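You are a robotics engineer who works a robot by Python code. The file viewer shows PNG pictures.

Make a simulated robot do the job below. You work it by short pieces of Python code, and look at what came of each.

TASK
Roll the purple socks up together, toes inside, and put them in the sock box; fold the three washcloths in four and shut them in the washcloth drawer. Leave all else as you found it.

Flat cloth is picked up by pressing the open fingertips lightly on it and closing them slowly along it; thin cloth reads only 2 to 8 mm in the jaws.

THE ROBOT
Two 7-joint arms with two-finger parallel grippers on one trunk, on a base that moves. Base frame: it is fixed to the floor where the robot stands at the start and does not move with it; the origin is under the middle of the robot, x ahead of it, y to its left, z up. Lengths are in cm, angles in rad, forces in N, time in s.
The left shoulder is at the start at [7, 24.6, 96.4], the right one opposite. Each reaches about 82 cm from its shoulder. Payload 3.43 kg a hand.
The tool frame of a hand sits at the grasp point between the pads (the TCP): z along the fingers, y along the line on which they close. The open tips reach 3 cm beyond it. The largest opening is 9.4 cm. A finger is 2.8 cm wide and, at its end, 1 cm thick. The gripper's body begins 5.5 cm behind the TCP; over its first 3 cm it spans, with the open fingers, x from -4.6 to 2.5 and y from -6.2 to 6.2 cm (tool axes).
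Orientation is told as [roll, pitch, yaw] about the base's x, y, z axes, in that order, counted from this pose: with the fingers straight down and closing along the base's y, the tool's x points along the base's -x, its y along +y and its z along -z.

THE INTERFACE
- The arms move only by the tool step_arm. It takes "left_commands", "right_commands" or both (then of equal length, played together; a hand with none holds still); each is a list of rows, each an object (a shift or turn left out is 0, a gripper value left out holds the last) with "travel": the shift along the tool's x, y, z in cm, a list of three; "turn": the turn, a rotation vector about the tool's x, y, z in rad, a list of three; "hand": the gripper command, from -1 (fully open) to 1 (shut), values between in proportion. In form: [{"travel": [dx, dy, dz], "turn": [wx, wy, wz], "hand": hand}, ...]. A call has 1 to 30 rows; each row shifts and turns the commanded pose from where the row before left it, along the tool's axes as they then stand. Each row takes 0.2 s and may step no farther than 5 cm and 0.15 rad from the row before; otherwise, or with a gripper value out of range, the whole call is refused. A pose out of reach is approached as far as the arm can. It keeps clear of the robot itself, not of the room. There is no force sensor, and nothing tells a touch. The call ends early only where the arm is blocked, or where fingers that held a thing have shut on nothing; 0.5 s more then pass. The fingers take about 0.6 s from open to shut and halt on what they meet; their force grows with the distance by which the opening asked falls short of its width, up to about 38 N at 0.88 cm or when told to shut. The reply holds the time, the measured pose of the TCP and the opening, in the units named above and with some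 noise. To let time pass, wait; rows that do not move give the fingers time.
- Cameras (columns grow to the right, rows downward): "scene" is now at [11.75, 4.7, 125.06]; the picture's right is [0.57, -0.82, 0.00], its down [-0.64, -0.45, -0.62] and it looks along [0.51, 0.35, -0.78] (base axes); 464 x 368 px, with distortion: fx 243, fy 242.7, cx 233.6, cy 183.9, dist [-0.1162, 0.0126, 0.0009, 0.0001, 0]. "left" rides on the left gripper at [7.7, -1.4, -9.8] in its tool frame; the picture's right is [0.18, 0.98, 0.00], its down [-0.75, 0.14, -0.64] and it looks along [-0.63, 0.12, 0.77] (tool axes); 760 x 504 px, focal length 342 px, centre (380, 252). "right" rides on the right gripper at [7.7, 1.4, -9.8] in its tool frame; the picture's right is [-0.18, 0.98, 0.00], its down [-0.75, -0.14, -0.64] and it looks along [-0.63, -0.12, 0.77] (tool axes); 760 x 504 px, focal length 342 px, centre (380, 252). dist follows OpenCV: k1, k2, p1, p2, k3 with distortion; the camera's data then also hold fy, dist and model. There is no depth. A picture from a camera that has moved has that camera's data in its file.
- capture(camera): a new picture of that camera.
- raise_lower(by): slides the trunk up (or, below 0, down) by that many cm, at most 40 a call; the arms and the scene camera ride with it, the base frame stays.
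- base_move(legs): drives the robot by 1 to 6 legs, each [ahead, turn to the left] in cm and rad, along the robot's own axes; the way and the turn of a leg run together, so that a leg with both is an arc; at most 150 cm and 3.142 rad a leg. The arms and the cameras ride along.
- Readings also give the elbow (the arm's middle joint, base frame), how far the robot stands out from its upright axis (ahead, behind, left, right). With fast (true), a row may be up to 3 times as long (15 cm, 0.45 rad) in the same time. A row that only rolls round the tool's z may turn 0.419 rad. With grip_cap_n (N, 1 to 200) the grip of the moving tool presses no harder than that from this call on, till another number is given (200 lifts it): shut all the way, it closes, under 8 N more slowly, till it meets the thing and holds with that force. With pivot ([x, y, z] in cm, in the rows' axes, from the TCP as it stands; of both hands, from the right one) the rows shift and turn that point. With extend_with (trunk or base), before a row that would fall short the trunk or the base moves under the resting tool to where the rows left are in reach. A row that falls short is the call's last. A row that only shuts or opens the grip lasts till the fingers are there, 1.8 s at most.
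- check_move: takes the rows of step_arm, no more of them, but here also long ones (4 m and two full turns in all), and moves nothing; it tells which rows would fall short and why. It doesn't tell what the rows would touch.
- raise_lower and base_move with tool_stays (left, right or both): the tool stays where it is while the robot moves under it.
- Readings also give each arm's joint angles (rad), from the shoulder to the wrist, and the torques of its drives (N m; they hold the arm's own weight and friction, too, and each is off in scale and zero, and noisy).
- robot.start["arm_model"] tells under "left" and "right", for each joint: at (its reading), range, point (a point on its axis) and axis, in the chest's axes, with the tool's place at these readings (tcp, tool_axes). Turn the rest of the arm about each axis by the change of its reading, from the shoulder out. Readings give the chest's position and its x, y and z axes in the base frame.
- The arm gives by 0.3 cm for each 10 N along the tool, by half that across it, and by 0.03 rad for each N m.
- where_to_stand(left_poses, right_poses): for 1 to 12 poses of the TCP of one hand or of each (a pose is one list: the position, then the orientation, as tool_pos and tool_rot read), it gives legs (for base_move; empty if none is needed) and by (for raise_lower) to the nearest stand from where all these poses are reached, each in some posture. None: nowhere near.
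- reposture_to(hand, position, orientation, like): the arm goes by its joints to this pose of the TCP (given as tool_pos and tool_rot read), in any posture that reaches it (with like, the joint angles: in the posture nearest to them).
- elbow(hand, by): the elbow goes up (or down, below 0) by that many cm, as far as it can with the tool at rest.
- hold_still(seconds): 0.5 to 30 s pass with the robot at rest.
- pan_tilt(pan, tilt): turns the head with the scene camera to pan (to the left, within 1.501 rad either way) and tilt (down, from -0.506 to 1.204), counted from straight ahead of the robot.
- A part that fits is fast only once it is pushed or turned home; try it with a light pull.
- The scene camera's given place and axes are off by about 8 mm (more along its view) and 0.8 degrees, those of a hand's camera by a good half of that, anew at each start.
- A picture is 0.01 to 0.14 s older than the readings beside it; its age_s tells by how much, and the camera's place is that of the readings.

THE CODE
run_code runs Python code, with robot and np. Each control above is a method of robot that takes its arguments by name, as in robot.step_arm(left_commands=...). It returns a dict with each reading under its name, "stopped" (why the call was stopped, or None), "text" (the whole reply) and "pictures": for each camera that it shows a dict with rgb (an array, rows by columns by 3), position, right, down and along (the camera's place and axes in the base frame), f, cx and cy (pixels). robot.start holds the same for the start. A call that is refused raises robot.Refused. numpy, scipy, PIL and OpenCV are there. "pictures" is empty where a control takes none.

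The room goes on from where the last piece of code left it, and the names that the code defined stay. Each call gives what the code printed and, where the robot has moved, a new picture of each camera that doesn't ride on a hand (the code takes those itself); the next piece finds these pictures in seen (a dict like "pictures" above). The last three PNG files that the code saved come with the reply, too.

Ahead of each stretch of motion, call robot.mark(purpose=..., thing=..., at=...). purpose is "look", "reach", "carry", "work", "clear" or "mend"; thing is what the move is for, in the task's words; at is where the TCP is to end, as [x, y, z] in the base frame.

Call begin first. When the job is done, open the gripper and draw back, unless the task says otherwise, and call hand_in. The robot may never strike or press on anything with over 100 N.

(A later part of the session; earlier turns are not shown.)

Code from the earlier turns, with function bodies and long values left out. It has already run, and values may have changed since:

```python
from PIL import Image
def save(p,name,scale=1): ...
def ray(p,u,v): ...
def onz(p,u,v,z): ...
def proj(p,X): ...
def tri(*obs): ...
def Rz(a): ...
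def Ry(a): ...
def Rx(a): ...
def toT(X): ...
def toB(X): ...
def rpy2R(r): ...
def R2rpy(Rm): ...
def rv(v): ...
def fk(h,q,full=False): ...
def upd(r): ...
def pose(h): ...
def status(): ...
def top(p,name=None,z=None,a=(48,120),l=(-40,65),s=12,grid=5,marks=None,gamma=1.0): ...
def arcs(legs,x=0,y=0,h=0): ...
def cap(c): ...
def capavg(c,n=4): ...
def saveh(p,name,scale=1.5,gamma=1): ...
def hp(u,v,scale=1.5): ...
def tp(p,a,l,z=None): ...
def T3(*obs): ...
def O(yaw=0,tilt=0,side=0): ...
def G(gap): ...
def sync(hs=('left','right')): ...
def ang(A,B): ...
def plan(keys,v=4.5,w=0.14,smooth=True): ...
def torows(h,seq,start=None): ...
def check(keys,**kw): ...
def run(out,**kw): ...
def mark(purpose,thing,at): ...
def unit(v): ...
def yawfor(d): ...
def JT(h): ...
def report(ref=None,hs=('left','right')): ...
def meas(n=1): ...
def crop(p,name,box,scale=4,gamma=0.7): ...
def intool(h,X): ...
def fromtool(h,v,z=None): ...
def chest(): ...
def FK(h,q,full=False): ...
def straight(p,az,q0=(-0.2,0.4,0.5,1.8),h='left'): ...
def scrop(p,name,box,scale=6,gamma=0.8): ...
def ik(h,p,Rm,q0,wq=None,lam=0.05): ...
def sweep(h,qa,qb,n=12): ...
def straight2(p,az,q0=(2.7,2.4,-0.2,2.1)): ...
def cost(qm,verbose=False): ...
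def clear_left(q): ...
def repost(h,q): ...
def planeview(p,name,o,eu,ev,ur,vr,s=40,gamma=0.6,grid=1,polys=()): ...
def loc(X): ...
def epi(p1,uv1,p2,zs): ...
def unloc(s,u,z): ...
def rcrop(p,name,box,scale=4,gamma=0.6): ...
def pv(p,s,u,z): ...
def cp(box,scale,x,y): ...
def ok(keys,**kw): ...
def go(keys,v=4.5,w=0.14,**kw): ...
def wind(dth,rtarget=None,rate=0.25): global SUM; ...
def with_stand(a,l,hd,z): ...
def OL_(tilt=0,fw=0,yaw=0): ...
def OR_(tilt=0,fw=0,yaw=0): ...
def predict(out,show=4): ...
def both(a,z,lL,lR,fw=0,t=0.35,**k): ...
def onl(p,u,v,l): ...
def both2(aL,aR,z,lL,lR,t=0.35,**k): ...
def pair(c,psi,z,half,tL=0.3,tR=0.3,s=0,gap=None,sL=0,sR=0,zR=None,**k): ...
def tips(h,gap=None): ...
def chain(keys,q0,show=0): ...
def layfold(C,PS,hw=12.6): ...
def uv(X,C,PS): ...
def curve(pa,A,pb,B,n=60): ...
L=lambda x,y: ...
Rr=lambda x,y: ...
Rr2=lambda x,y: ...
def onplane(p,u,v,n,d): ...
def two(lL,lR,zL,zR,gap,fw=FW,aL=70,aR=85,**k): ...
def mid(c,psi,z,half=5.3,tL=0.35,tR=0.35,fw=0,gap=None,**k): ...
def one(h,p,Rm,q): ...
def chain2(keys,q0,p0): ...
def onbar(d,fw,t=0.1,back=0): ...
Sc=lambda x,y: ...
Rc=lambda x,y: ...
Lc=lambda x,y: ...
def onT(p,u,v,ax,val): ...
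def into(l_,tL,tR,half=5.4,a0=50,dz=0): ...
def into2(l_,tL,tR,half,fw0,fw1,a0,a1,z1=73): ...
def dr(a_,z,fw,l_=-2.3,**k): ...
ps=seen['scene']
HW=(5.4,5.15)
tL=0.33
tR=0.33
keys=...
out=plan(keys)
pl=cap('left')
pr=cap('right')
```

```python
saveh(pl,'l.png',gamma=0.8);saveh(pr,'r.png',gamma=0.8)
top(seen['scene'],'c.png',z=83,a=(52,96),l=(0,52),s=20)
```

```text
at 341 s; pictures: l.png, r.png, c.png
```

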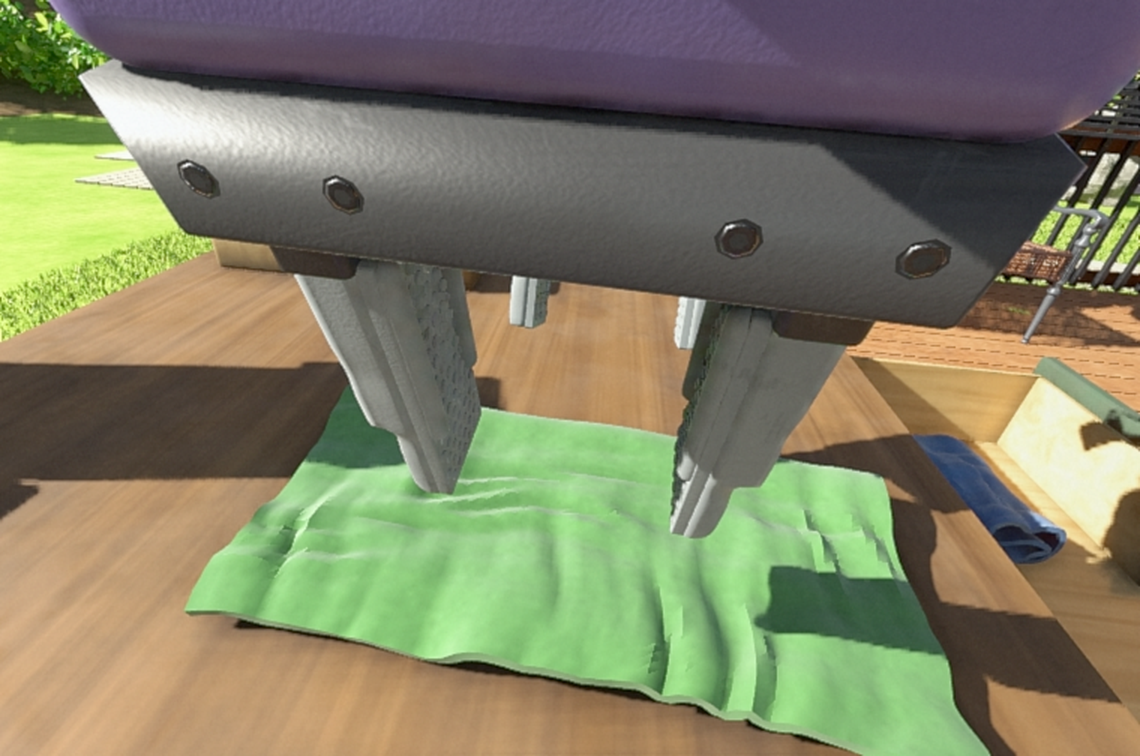

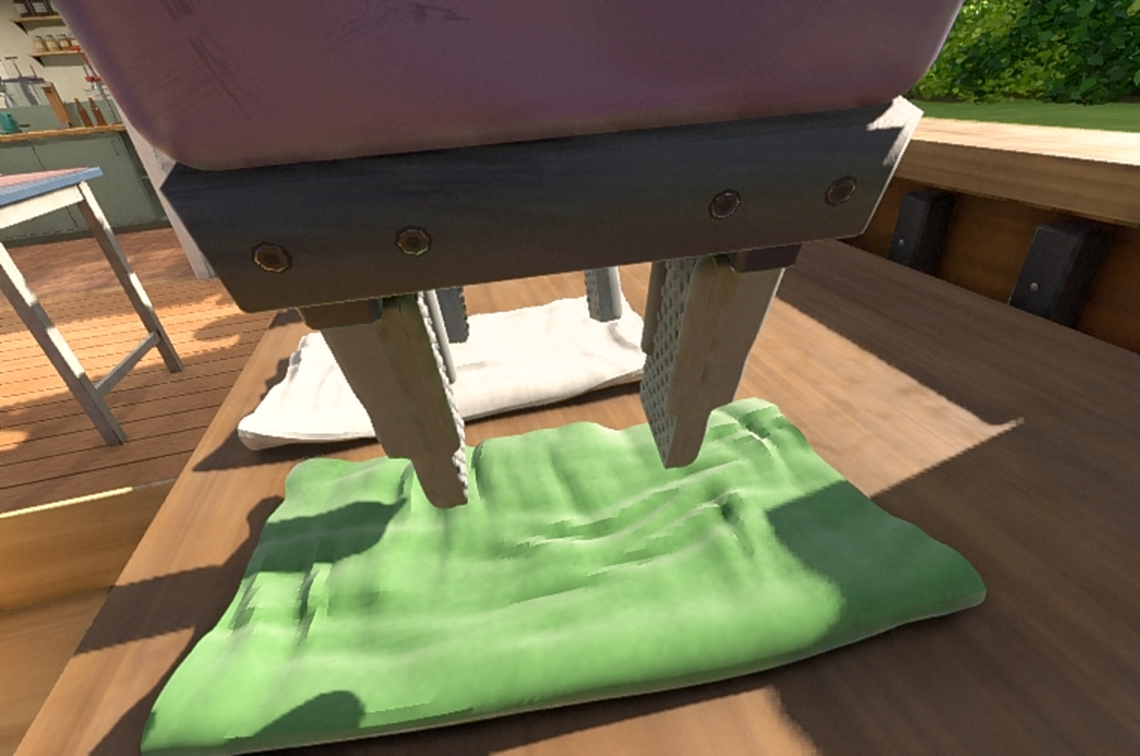

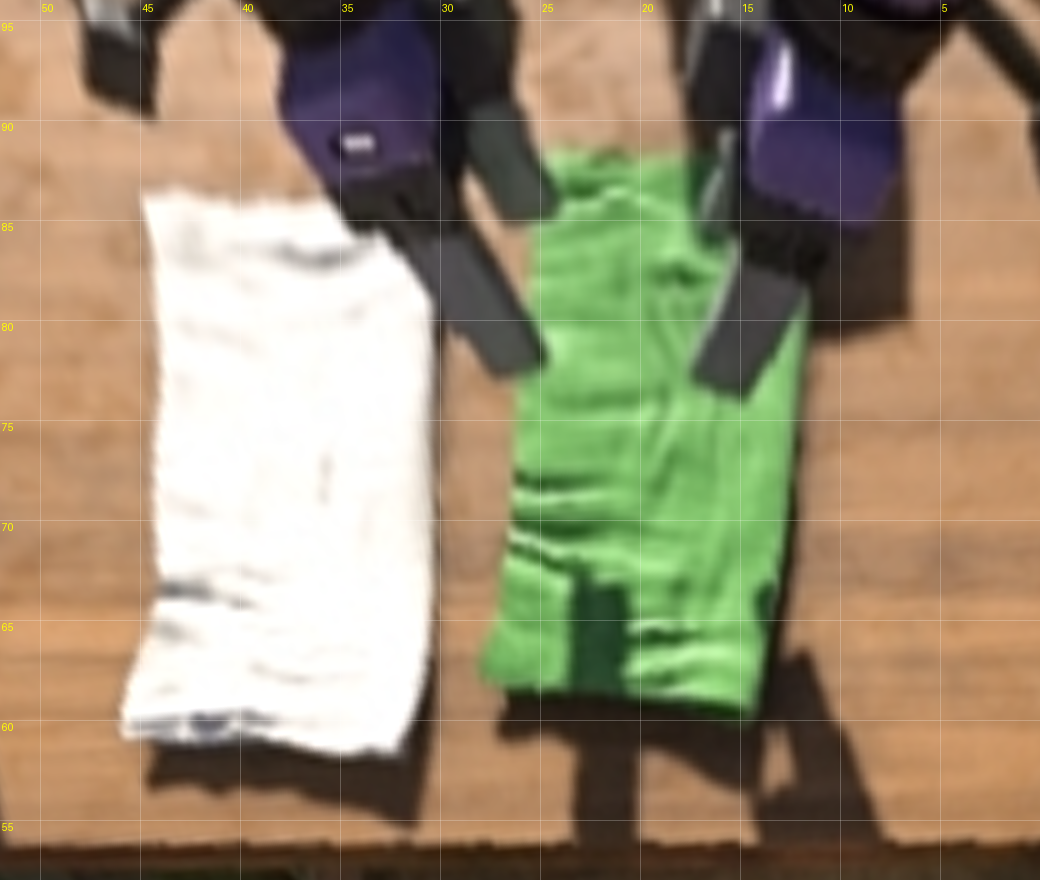

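```python
HW=(5.1,5.1); tL=tR=0.33; cG=(73.8,18.8); psG=-0.07
mark('reach','green washcloth',[74.15,23.9,85.6])
go([mid(cG,psG,88.5,HW,tL,tR,gap=5.6),mid(cG,psG,86.4,HW,tL,tR,n=2),mid(cG,psG,85.6,HW,tL,tR,n=2)])
mark('work','green washcloth',[74.15,23.9,85.6])
go([mid(cG,psG,85.6,HW,tL,tR,gap=0,n=10),mid(cG,psG,85.6,HW,tL,tR,gap=0,n=1)])
pl=cap('left');pr=cap('right')
saveh(pl,'l.png',gamma=0.8);saveh(pr,'r.png',gamma=0.8)
```

```text
left at [74.21 23.86 85.83] err [ 0.05 -0.03  0.23] rot err 0.005 gap 5.61 q [1.506, 0.29, 1.187, 1.051, -0.763, -1.206, -0.791]
right at [73.5  13.7  85.86] err [ 0.06 -0.01  0.26] rot err 0.004 gap 5.63 q [1.471, 0.401, 1.278, 1.264, 1.494, 1.115, 2.192]
left at [74.17 23.85 85.84] err [ 0.01 -0.04  0.24] rot err 0.007 gap 0.87 q [1.496, 0.305, 1.216, 1.068, -0.798, -1.21, -0.773]
right at [73.49 13.74 85.85] err [0.04 0.02 0.25] rot err 0.006 gap 0.87 q [1.475, 0.4, 1.276, 1.267, 1.489, 1.117, 2.192]
at 347 s; pictures: scene, l.png, r.png
```

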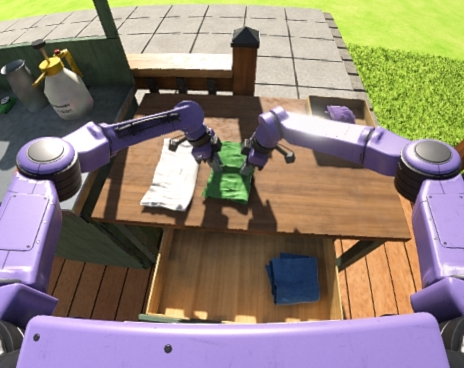

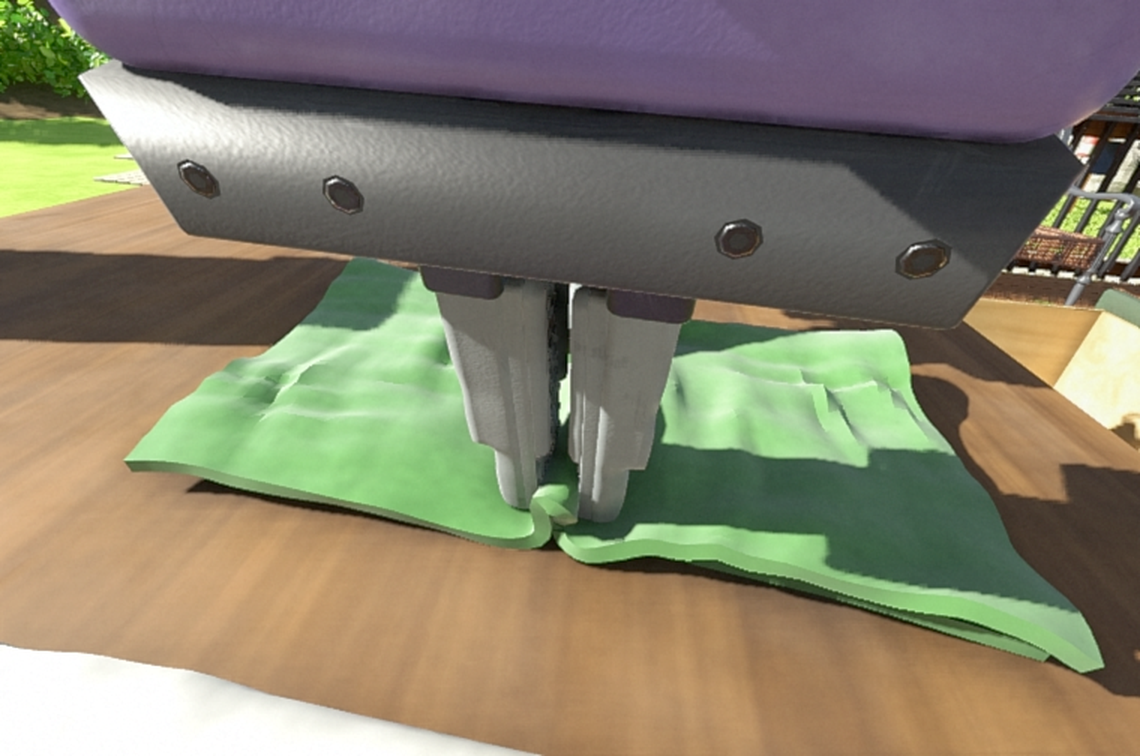

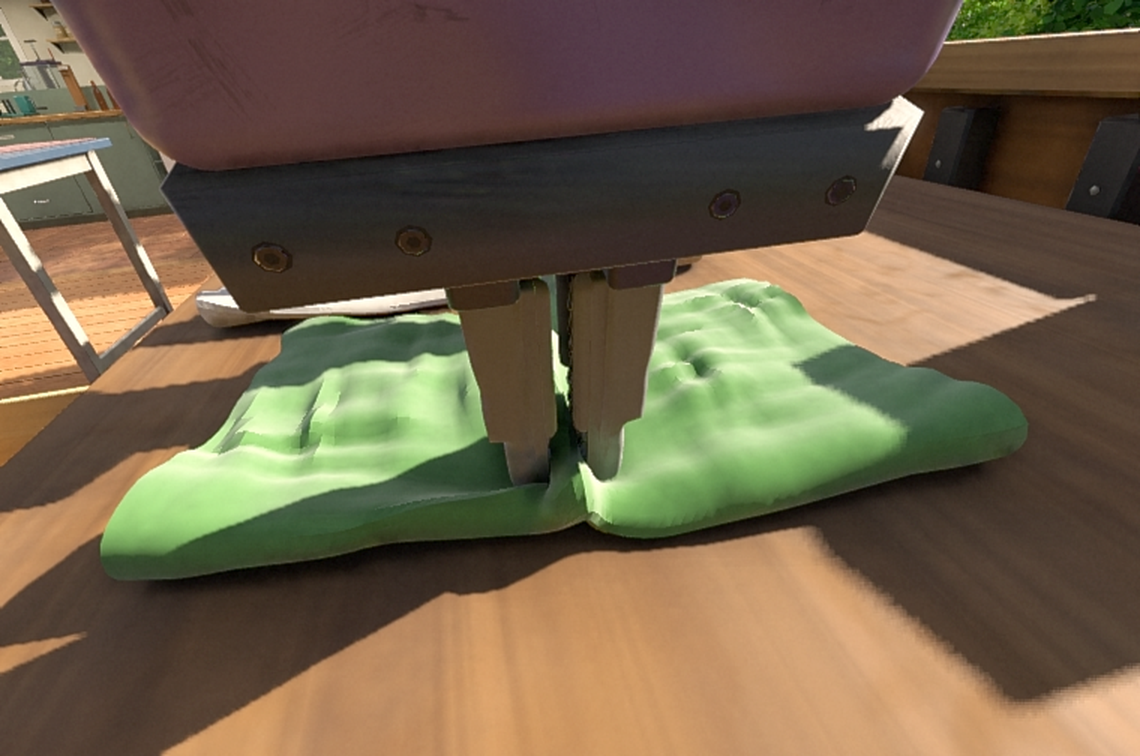

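```python
mark('work','green washcloth',[74.15,23.9,99.5])
go([mid(cG,psG,89.5,HW,tL,tR,n=3)])
pl=cap('left');pr=cap('right')
saveh(pl,'l.png',gamma=0.8);saveh(pr,'r.png',gamma=0.8)
```

```text
left at [74.26 23.89 89.41] err [ 0.1   0.01 -0.09] rot err 0.004 gap 0.83 q [1.574, 0.332, 1.21, 1.129, -0.756, -1.255, -0.724]
right at [73.55 13.69 89.46] err [ 0.11 -0.02 -0.04] rot err 0.004 gap 0.85 q [1.545, 0.429, 1.286, 1.325, 1.496, 1.176, 2.201]
at 348 s; pictures: scene, l.png, r.png
```

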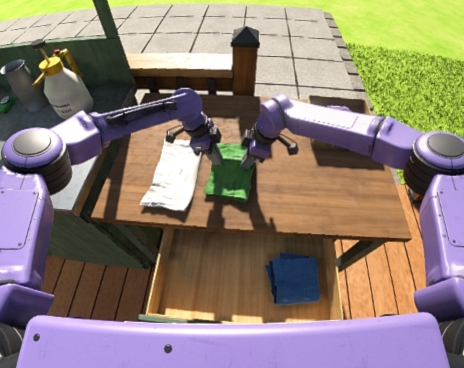

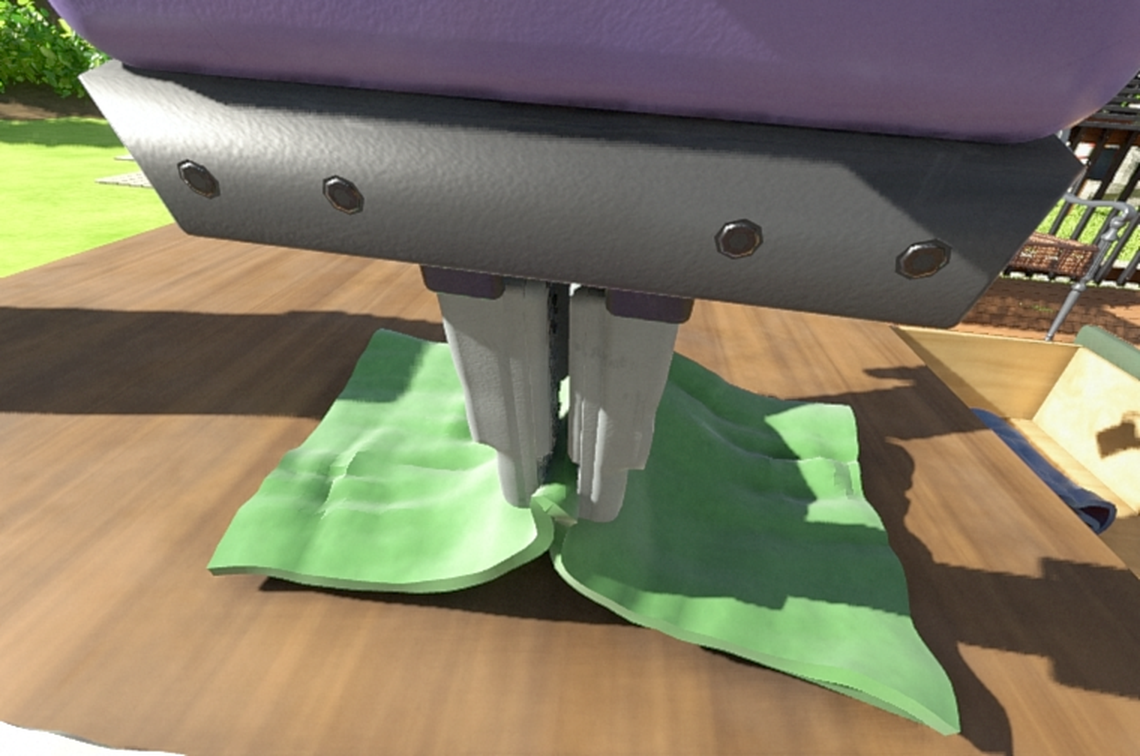

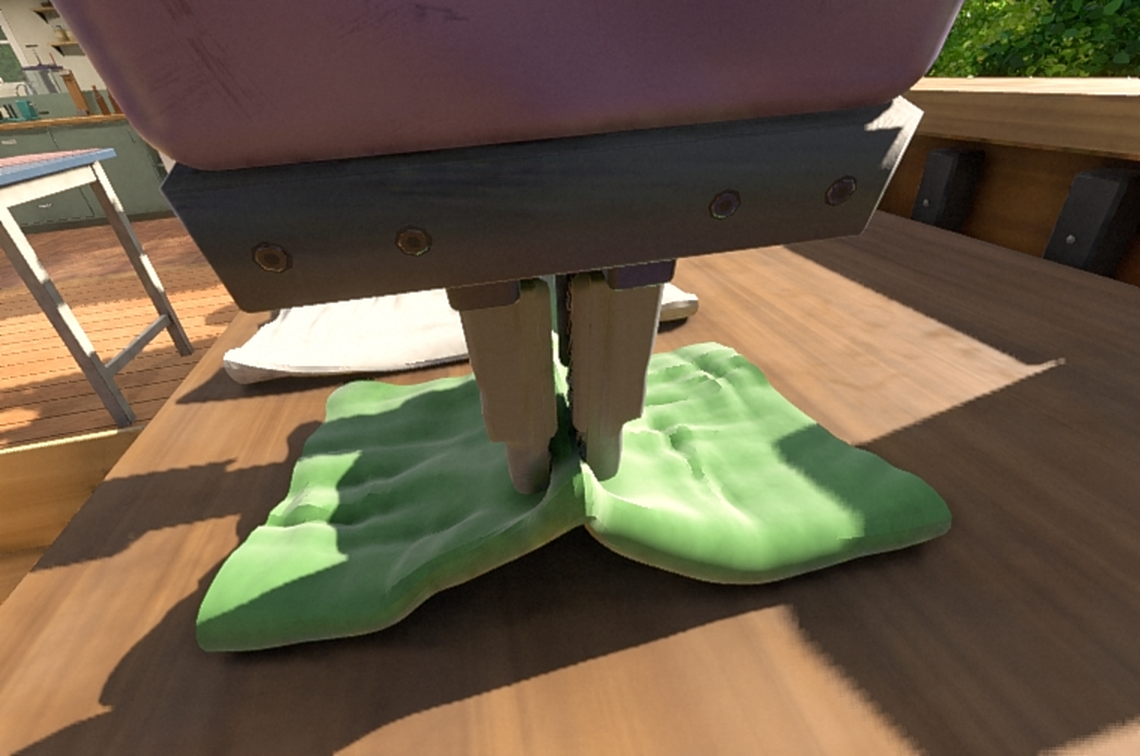

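```python
go([mid(cG,psG,94,HW,tL,tR,n=3),mid((73.3,18.6),-0.04,100,HW,tL,tR,n=4)])
pl=cap('left');pr=cap('right')
saveh(pl,'l.png',gamma=0.8);saveh(pr,'r.png',gamma=0.8)
ps=cap('scene'); Image.fromarray(np.asarray(ps['rgb'])[90:260,130:330]).resize((1000,850),Image.LANCZOS).save('s.png')
```

```text
left at [73.57 23.73 99.94] err [ 0.07  0.03 -0.06] rot err 0.004 gap 0.83 q [1.768, 0.393, 1.243, 1.251, -0.635, -1.408, -0.557]
right at [73.24 13.52 99.95] err [ 0.14  0.01 -0.05] rot err 0.004 gap 0.87 q [1.73, 0.475, 1.328, 1.398, 1.543, 1.367, 2.145]
at 351 s; pictures: scene, l.png, r.png, s.png
```

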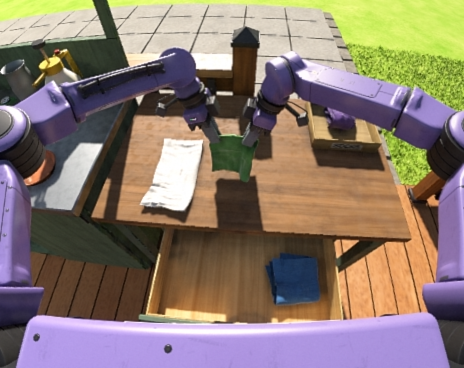

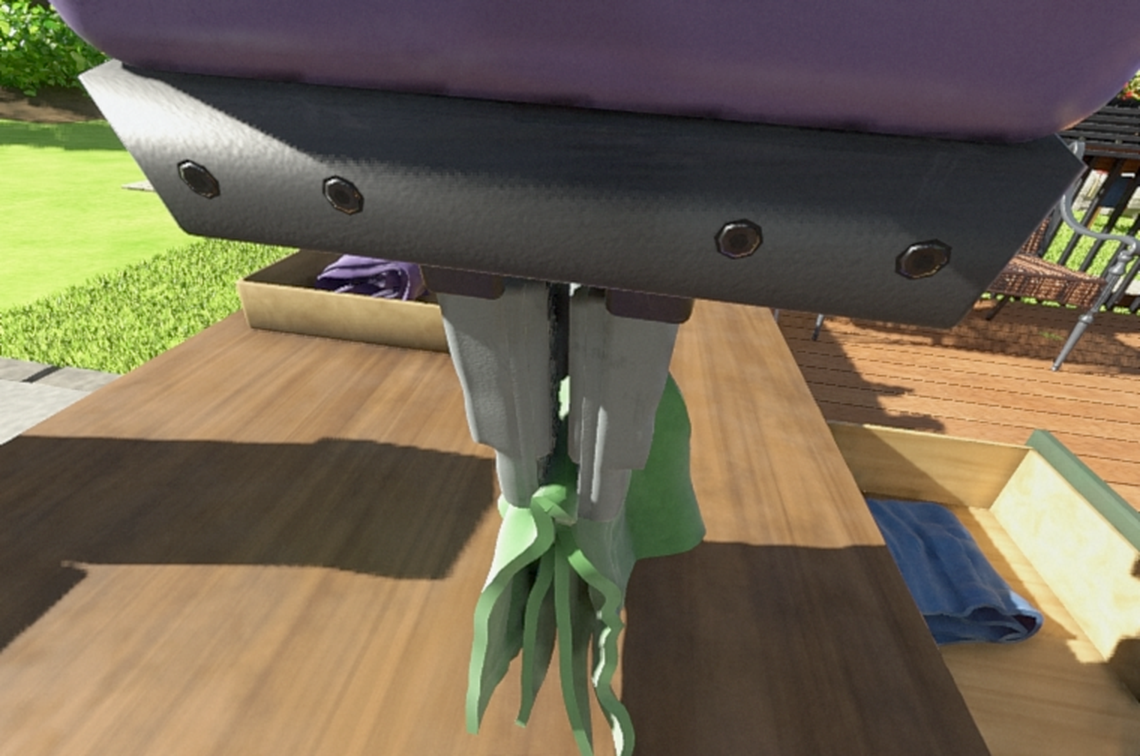

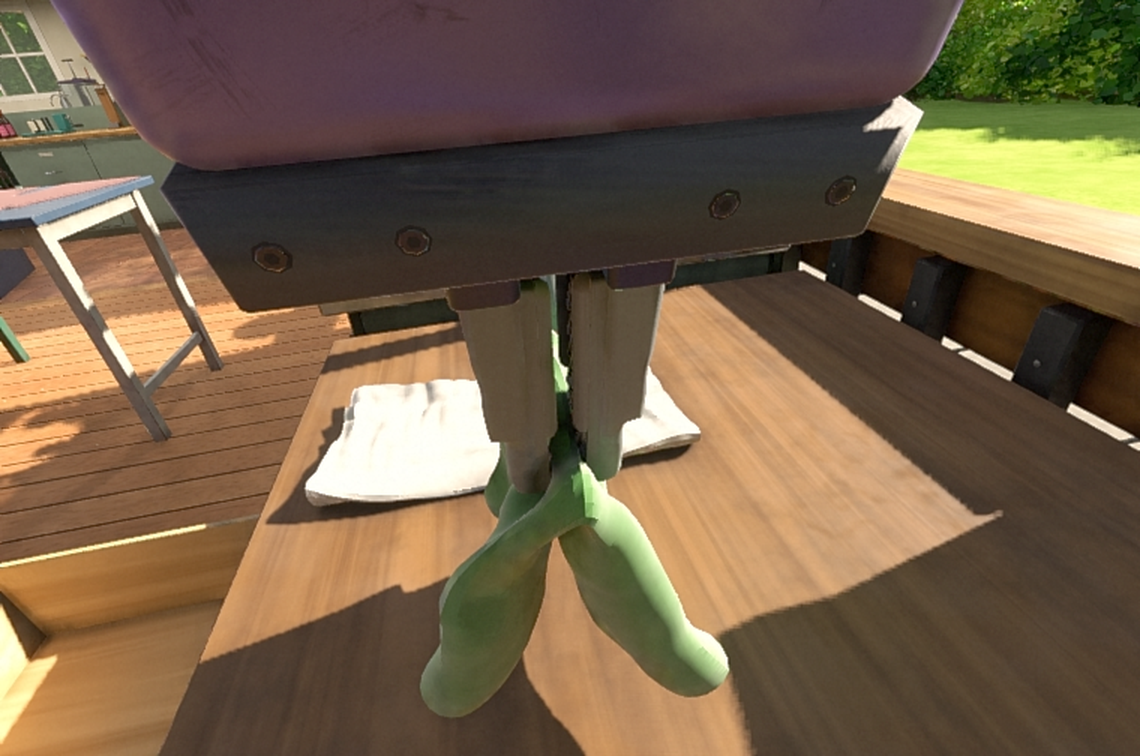

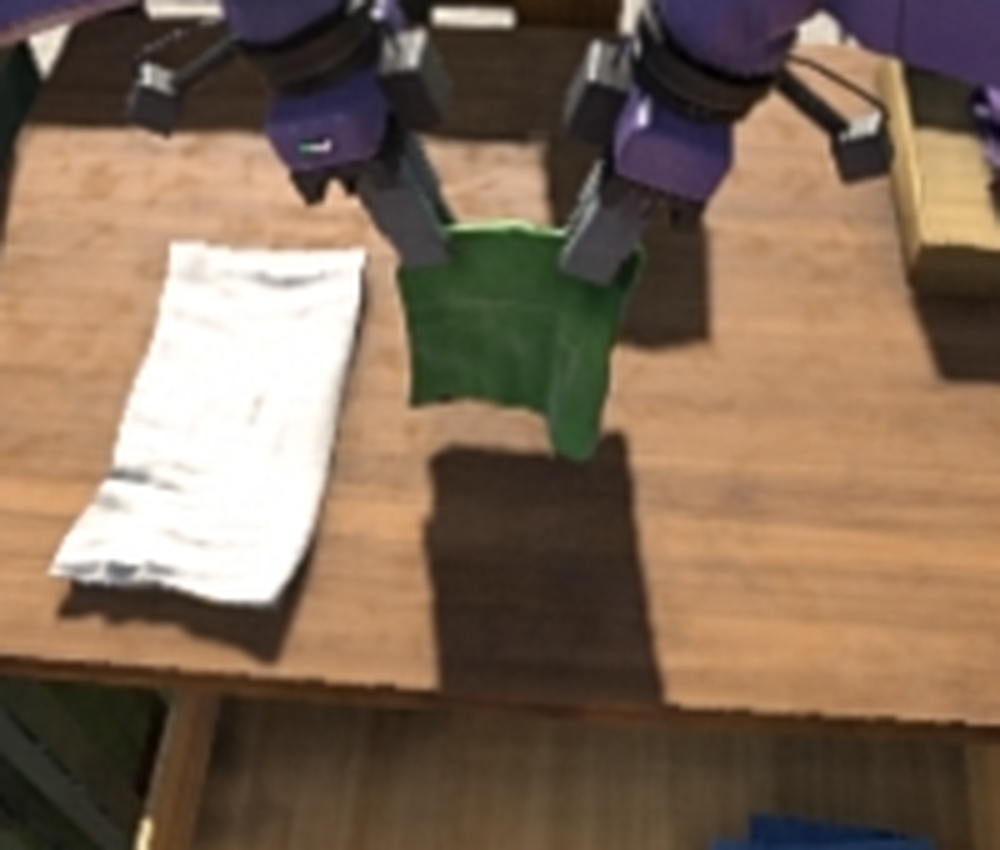

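```python
print('near corner',T3((pr,*hp(447,712)),(pl,*hp(700,545))))
print('near corner (scene)',T3((pr,*hp(447,712)),(ps,130+575/5,90+455/5)))
for z in (84,85,86): print(z,onT(pr,*hp(447,712),2,z),onT(pr,*hp(705,692),2,z), onT(pl,*hp(472,733),2,z),onT(pl,*hp(522,724),2,z))
print(tips('left'),tips('right'))
```

```text
near corner (array([67.26, 14.48, 85.4 ]), [0.29, 0.29])
near corner (scene) (array([67.81, 14.56, 85.86]), [0.39, 0.39])
84 [67.3  15.17 84.  ] [77.95 13.34 84.  ] [76.45 24.52 84.  ] [74.58 23.88 84.  ]
85 [67.48 14.64 85.  ] [77.66 12.89 85.  ] [76.29 24.94 85.  ] [74.49 24.33 85.  ]
86 [67.66 14.11 86.  ] [77.37 12.44 86.  ] [76.12 25.37 86.  ] [74.41 24.78 86.  ]
[array([73.16, 23.99, 96.68]), array([73.99, 23.96, 96.68])] [array([73.65, 13.24, 96.69]), array([72.78, 13.27, 96.69])]
at 351 s; pictures: none, as the robot has not moved
```

```python
mark('carry','green washcloth',[38.7,18.3,73.4])
upd(robot.base_move(legs=[[-10.5,0]])); sync(); status()
LG=13.2
k1=[dr(52,99.5,0.1,15),dr(46,96,0.25,LG),dr(45,91,0.4,LG),dr(46.5,86.5,0.55,LG)]
k2=[dr(49.7,85.6,0.55,LG,n=2),dr(48.8,84.5,0.55,LG,n=2)]
k3=[dr(46,83.5,0.55,LG,n=2),dr(42.6,81.2,0.5,LG,n=3),dr(40.2,78.2,0.42,LG,n=3),dr(39,75.5,0.33,LG,n=2),dr(38.7,73.4,0.25,LG,n=2)]
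out=plan(k1+k2+k3); print(len(out['left']),ok(out)); predict(out,show=3)
```

```text
left [ 62.87  22.9  100.08] [ 0.   -0.34 -1.61] gap 0.83 q [1.766, 0.393, 1.243, 1.251, -0.635, -1.408, -0.559] elb [ 36.76  49.06 123.1 ]
right [ 62.51  12.7  100.09] [ 0.   -0.33  1.53] gap 0.87 q [1.73, 0.475, 1.328, 1.4, 1.543, 1.367, 2.147] elb [ 41.43 -19.25 122.2 ]
t 352.8 base [ 5.15 13.46] 0.079 chest [  4.73  13.36 118.59] out [65.0, 27.0, 41.0, 43.0] stopped None
25 True
left 0 [59.25 21.96 99.89] [ 1.82  0.48  1.21  1.48 -0.74 -1.29 -0.46] 0.0 elb [ 35.31  51.28 124.26]
left 3 [49.   19.2  97.75] [ 1.93  0.6   1.11  2.02 -1.2  -1.   -0.06] 0.0 elb [ 32.91  54.33 126.42]
left 6 [45.  18.3 91. ] [ 1.77  0.59  1.03  2.22 -1.95 -0.96  0.44] 0.0 elb [ 33.88  54.4  122.19]
left 9 [48.1  18.3  86.05] [ 1.59  0.56  1.01  2.1  -2.31 -0.96  0.55] 0.0 elb [ 34.63  53.59 117.57]
left 12 [48.8 18.3 84.5] [ 1.55  0.54  1.    2.05 -2.35 -0.93  0.54] 0.0 elb [ 34.83  53.17 116.62]
left 15 [44.87 18.3  82.73] [ 1.48  0.56  0.99  2.12 -2.43 -1.02  0.63] 0.0 elb [ 34.34  53.63 114.79]
left 18 [41.8 18.3 80.2] [ 1.42  0.55  0.96  2.13 -2.46 -1.03  0.67] 0.0 elb [ 34.11  53.47 113.11]
left 21 [39.6  18.3  76.85] [ 1.37  0.52  0.93  2.08 -2.45 -0.96  0.65] 0.0 elb [ 34.14  52.78 111.58]
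left 24 [38.7 18.3 73.4] [ 1.34  0.47  0.9   1.97 -2.35 -0.83  0.56] 0.0 elb [ 34.61  51.48 110.75]
right 0 [59.01 11.77 99.89] [1.75 0.58 1.32 1.61 1.48 1.31 2.26] 0.0 elb [ 40.04 -22.17 122.58]
right 3 [49.    9.   97.75] [1.79 0.84 1.25 2.15 1.17 1.18 2.63] 0.0 elb [ 36.24 -28.57 122.37]
right 6 [45.   8.1 91. ] [1.62 0.88 1.12 2.36 0.52 1.13 2.99] 0.0 elb [ 35.59 -29.74 118.43]
right 9 [48.1   8.1  86.05] [1.31 0.88 1.25 2.23 0.17 1.14 2.98] 0.0 elb [ 34.85 -29.55 112.37]
right 12 [48.8  8.1 84.5] [1.28 0.86 1.24 2.18 0.15 1.1  2.99] 0.0 elb [ 34.97 -29.16 111.67]
right 15 [44.87  8.1  82.73] [1.14 0.88 1.28 2.24 0.01 1.18 2.99] 0.0 elb [ 33.49 -29.71 109.19]
right 18 [41.8  8.1 80.2] [ 1.02  0.88  1.3   2.25 -0.03  1.19  2.99] 0.0 elb [ 32.35 -29.77 107.19]
right 21 [39.6   8.1  76.85] [0.94 0.86 1.31 2.19 0.02 1.14 2.99] 0.0 elb [ 31.71 -29.38 105.61]
right 24 [38.7  8.1 73.4] [0.91 0.82 1.3  2.08 0.18 1.04 2.96] 0.0 elb [ 31.83 -28.56 104.66]
at 353 s; pictures: scene
```

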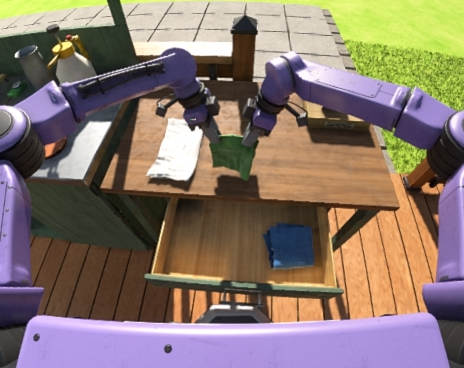

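```python
go(k1,v=4)
pl=cap('left');pr=cap('right')
saveh(pl,'l.png',gamma=0.7);saveh(pr,'r.png',gamma=0.7)
```

```text
left at [46.65 18.29 86.34] err [ 0.15 -0.01 -0.16] rot err 0.004 gap 0.78 q [1.67, 0.525, 0.934, 2.155, -2.335, -0.965, 0.653]
right at [46.64  8.14 86.39] err [ 0.14  0.04 -0.11] rot err 0.007 gap 0.76 q [1.333, 0.883, 1.213, 2.286, 0.136, 1.175, 3.009]
at 357 s; pictures: scene, l.png, r.png
```

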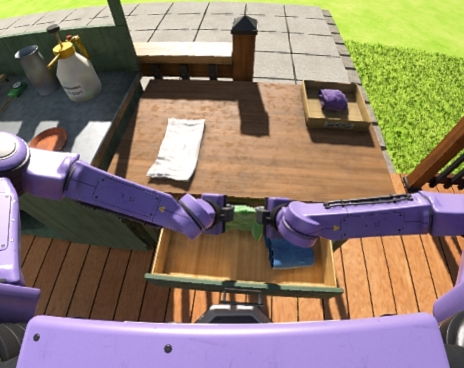

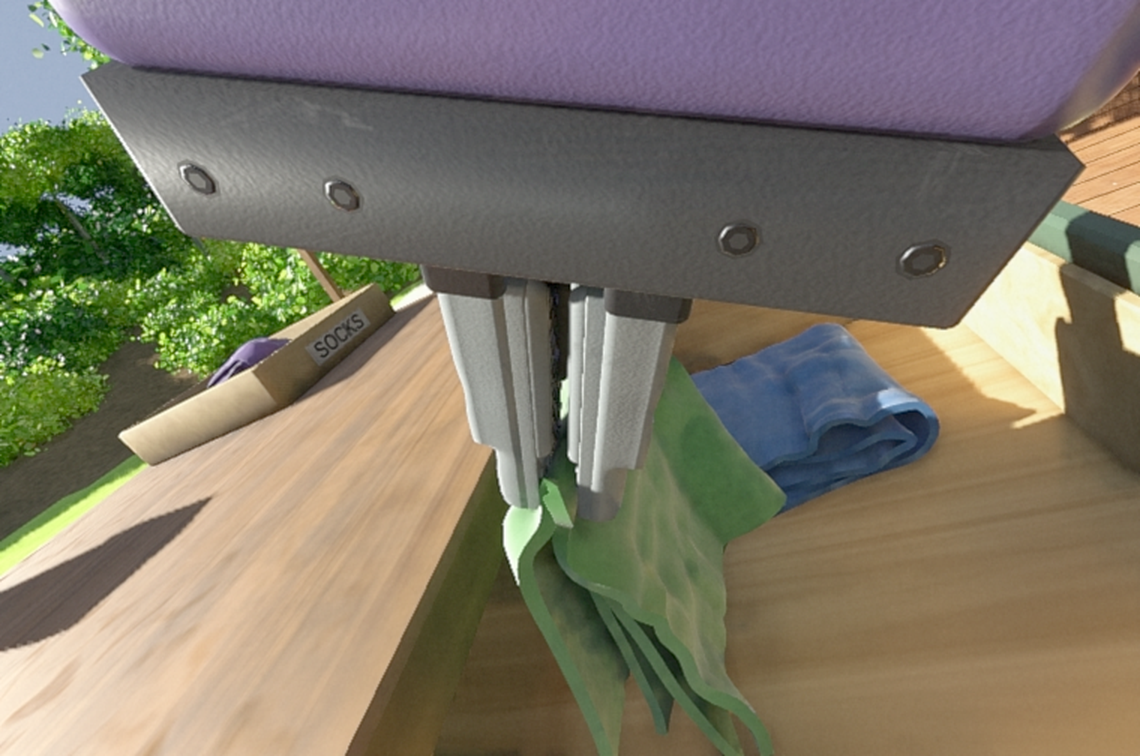

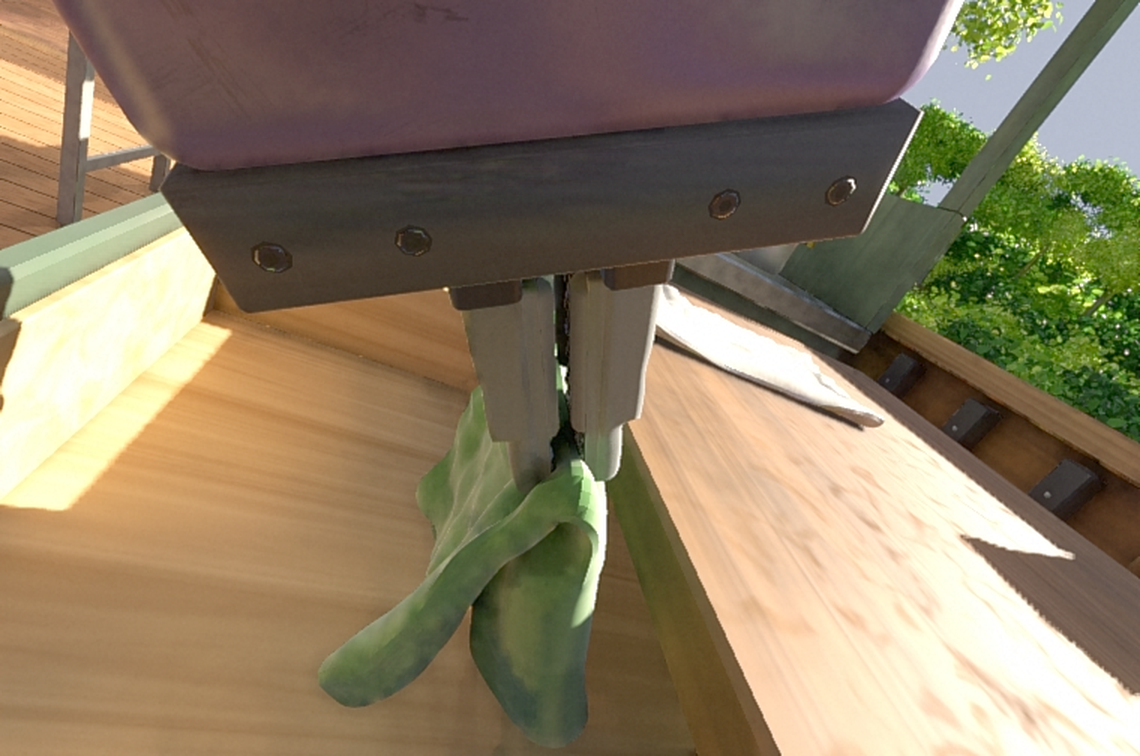

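```python
print('near corner',T3((pr,*hp(335,690)),(pl,*hp(783,497))))
print('near-left corner',T3((pr,*hp(418,492)),(pl,*hp(768,756))))
for z in (70,71,72): print(z,onT(pr,*hp(335,690),2,z),onT(pr,*hp(560,740),2,z), onT(pl,*hp(665,733),2,z),onT(pl,*hp(612,756),2,z))
print(tips('left'),tips('right'))
```

```text
near corner (array([44.49,  8.56, 72.35]), [0.33, 0.33])
near-left corner (array([46.82, 19.5 , 71.94]), [0.17, 0.17])
70 [45.18  9.92 70.  ] [54.83  8.69 70.  ] [51.1  17.63 70.  ] [53.42 18.36 70.  ]
71 [45.03  9.35 71.  ] [54.23  8.18 71.  ] [50.68 18.14 71.  ] [52.89 18.84 71.  ]
72 [44.87  8.78 72.  ] [53.62  7.67 72.  ] [50.26 18.65 72.  ] [52.36 19.32 72.  ]
[array([48.02, 18.55, 83.35]), array([48.68, 18.55, 83.76])] [array([48.65,  7.88, 83.8 ]), array([48.  ,  7.88, 83.4 ])]
at 357 s; pictures: none, as the robot has not moved
```

```python
k2=[dr(50.0,84.8,0.57,LG,n=3),dr(49.7,82.9,0.57,LG,n=2),dr(46.5,82.3,0.55,LG,n=3),dr(43,81.0,0.5,LG,n=3)]
go(k2)
pl=cap('left');pr=cap('right')
saveh(pl,'l.png',gamma=0.7);saveh(pr,'r.png',gamma=0.7)
```

```text
left at [43.15 18.38 80.88] err [ 0.15  0.08 -0.12] rot err 0.004 gap 0.78 q [1.51, 0.513, 0.901, 2.129, -2.482, -0.99, 0.728]
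right at [43.18  8.14 80.92] err [ 0.18  0.04 -0.08] rot err 0.001 gap 0.76 q [0.826, 0.902, 1.525, 2.244, -0.058, 1.237, 2.833]
at 361 s; pictures: scene, l.png, r.png
```

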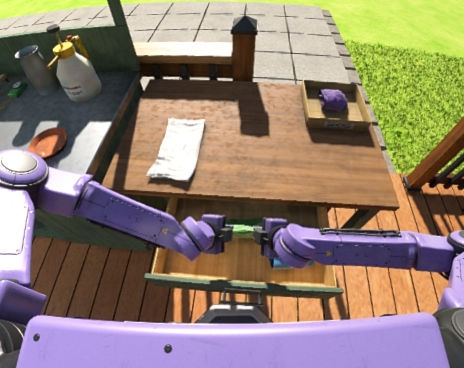

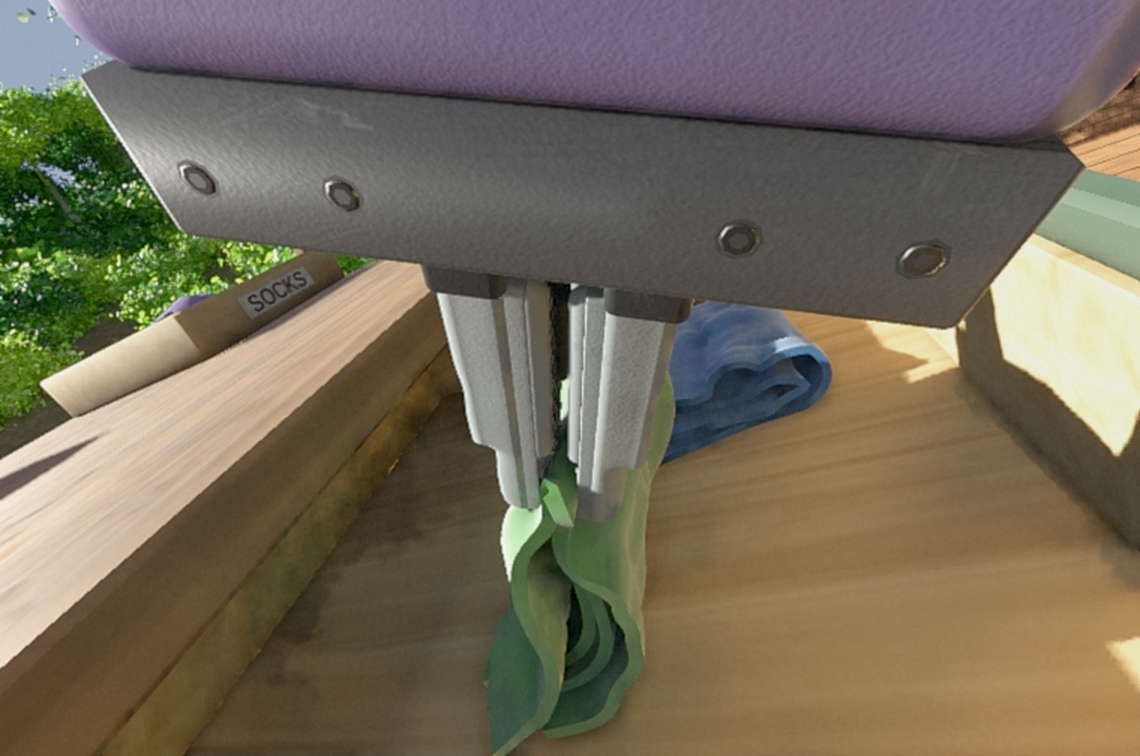

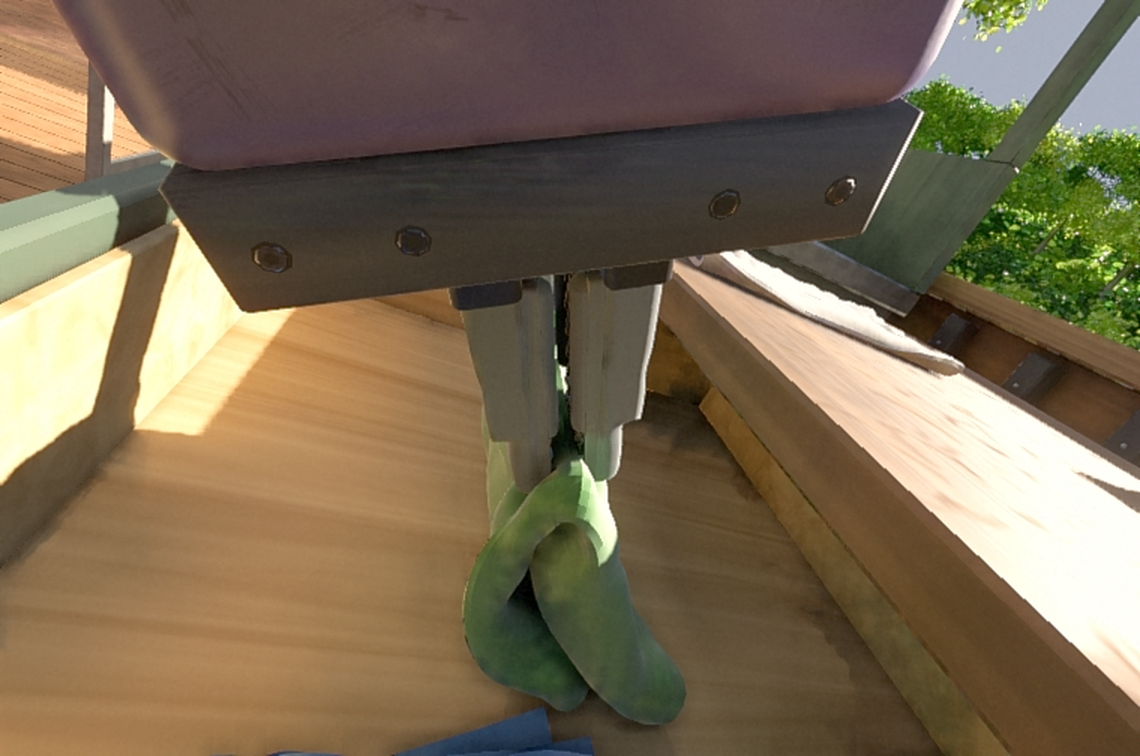

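```python
k3=[dr(40.1,78.5,0.42,LG,n=3),dr(38.9,75.7,0.33,LG,n=3),dr(38.7,73.4,0.25,LG,n=2)]
go(k3)
pl=cap('left');pr=cap('right')
saveh(pl,'l.png',gamma=0.7);saveh(pr,'r.png',gamma=0.7)
```

```text
left at [38.79 18.35 73.39] err [ 0.09  0.05 -0.01] rot err 0.004 gap 0.78 q [1.408, 0.422, 0.824, 1.976, -2.386, -0.784, 0.642]
right at [38.81  8.19 73.47] err [0.11 0.09 0.07] rot err 0.002 gap 0.74 q [0.682, 0.845, 1.546, 2.086, 0.152, 1.115, 2.784]
at 364 s; pictures: scene, l.png, r.png
```

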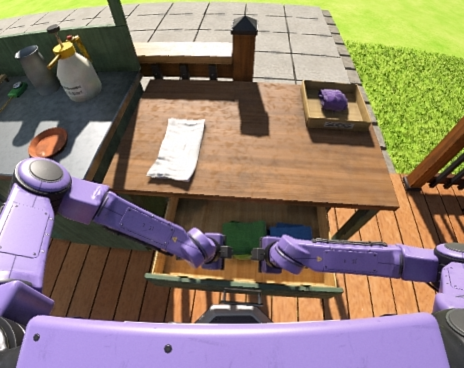

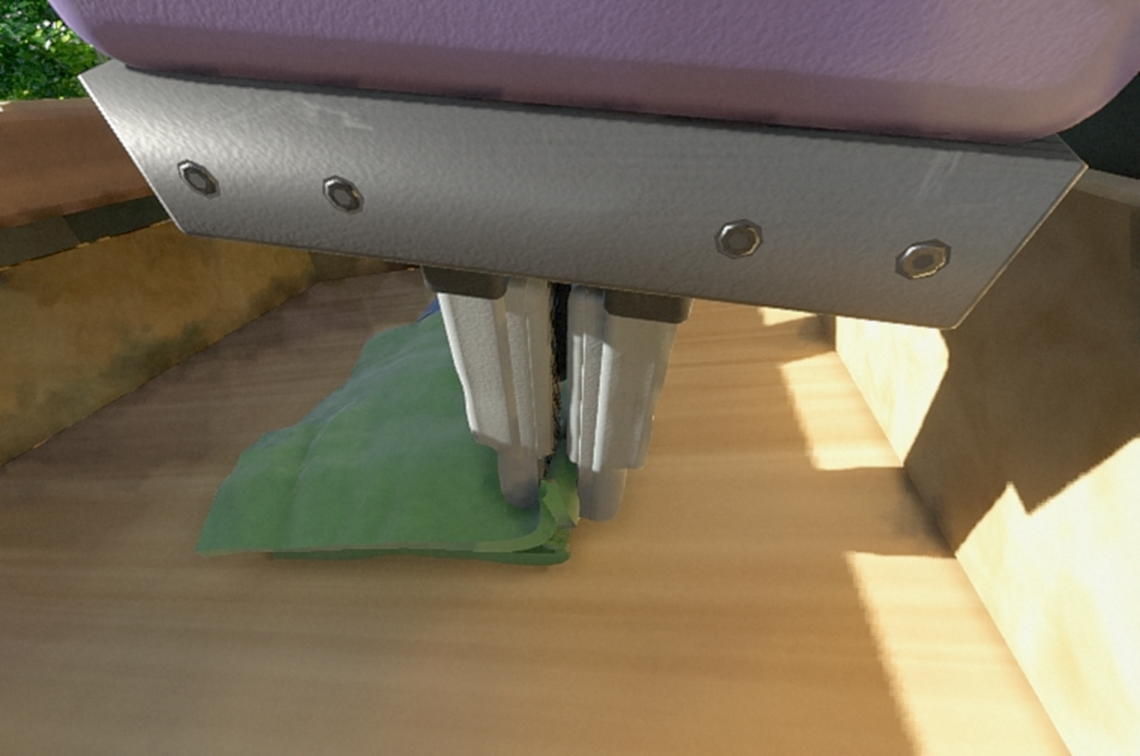

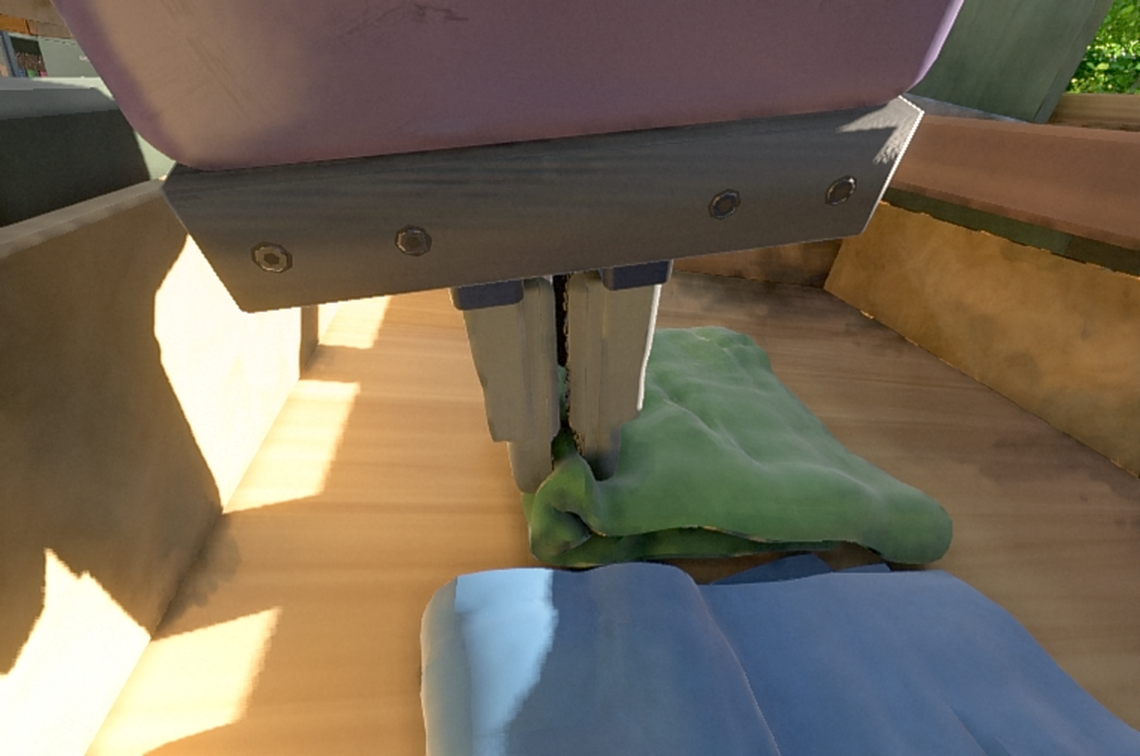

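```python
mark('clear','green washcloth',[40.5,18.3,84])
go([dr(38.7,73.9,0.25,LG,gap=2.4,n=3),dr(38.8,75.3,0.25,LG,gap=3.6,n=2),dr(39.3,78.5,0.22,LG,gap=4.5,n=2),dr(41.5,84,0.15,LG,gap=5.0,n=2)])
pl=cap('left');pr=cap('right')
saveh(pl,'l.png',gamma=0.7);saveh(pr,'r.png',gamma=0.7)
a1=top(pl,None,z=70,a=(30,58),l=(0,26),s=22,gamma=0.7); a2=top(pr,None,z=70,a=(30,58),l=(0,26),s=22,gamma=0.7)
top(pl,'a.png',z=70,a=(30,58),l=(0,26),s=22,gamma=0.7); top(pr,'b.png',z=70,a=(30,58),l=(0,26),s=22,gamma=0.7)
I=Image.new('RGB',(2*572,616)); I.paste(Image.open('a.png'),(0,0)); I.paste(Image.open('b.png'),(572,0)); I.save('c.png')
saveh(pl,'l.png',gamma=0.7);saveh(pr,'r.png',gamma=0.7)
```

```text
left at [41.64 18.33 83.96] err [ 0.14  0.03 -0.04] rot err 0.004 gap 5.08 q [1.794, 0.429, 0.824, 2.103, -1.805, -0.686, 0.34]
right at [41.6   8.08 83.94] err [ 0.1  -0.02 -0.06] rot err 0.005 gap 5.04 q [0.899, 0.915, 1.665, 2.244, 0.503, 1.332, 2.615]
at 366 s; pictures: scene, c.png, l.png, r.png
```

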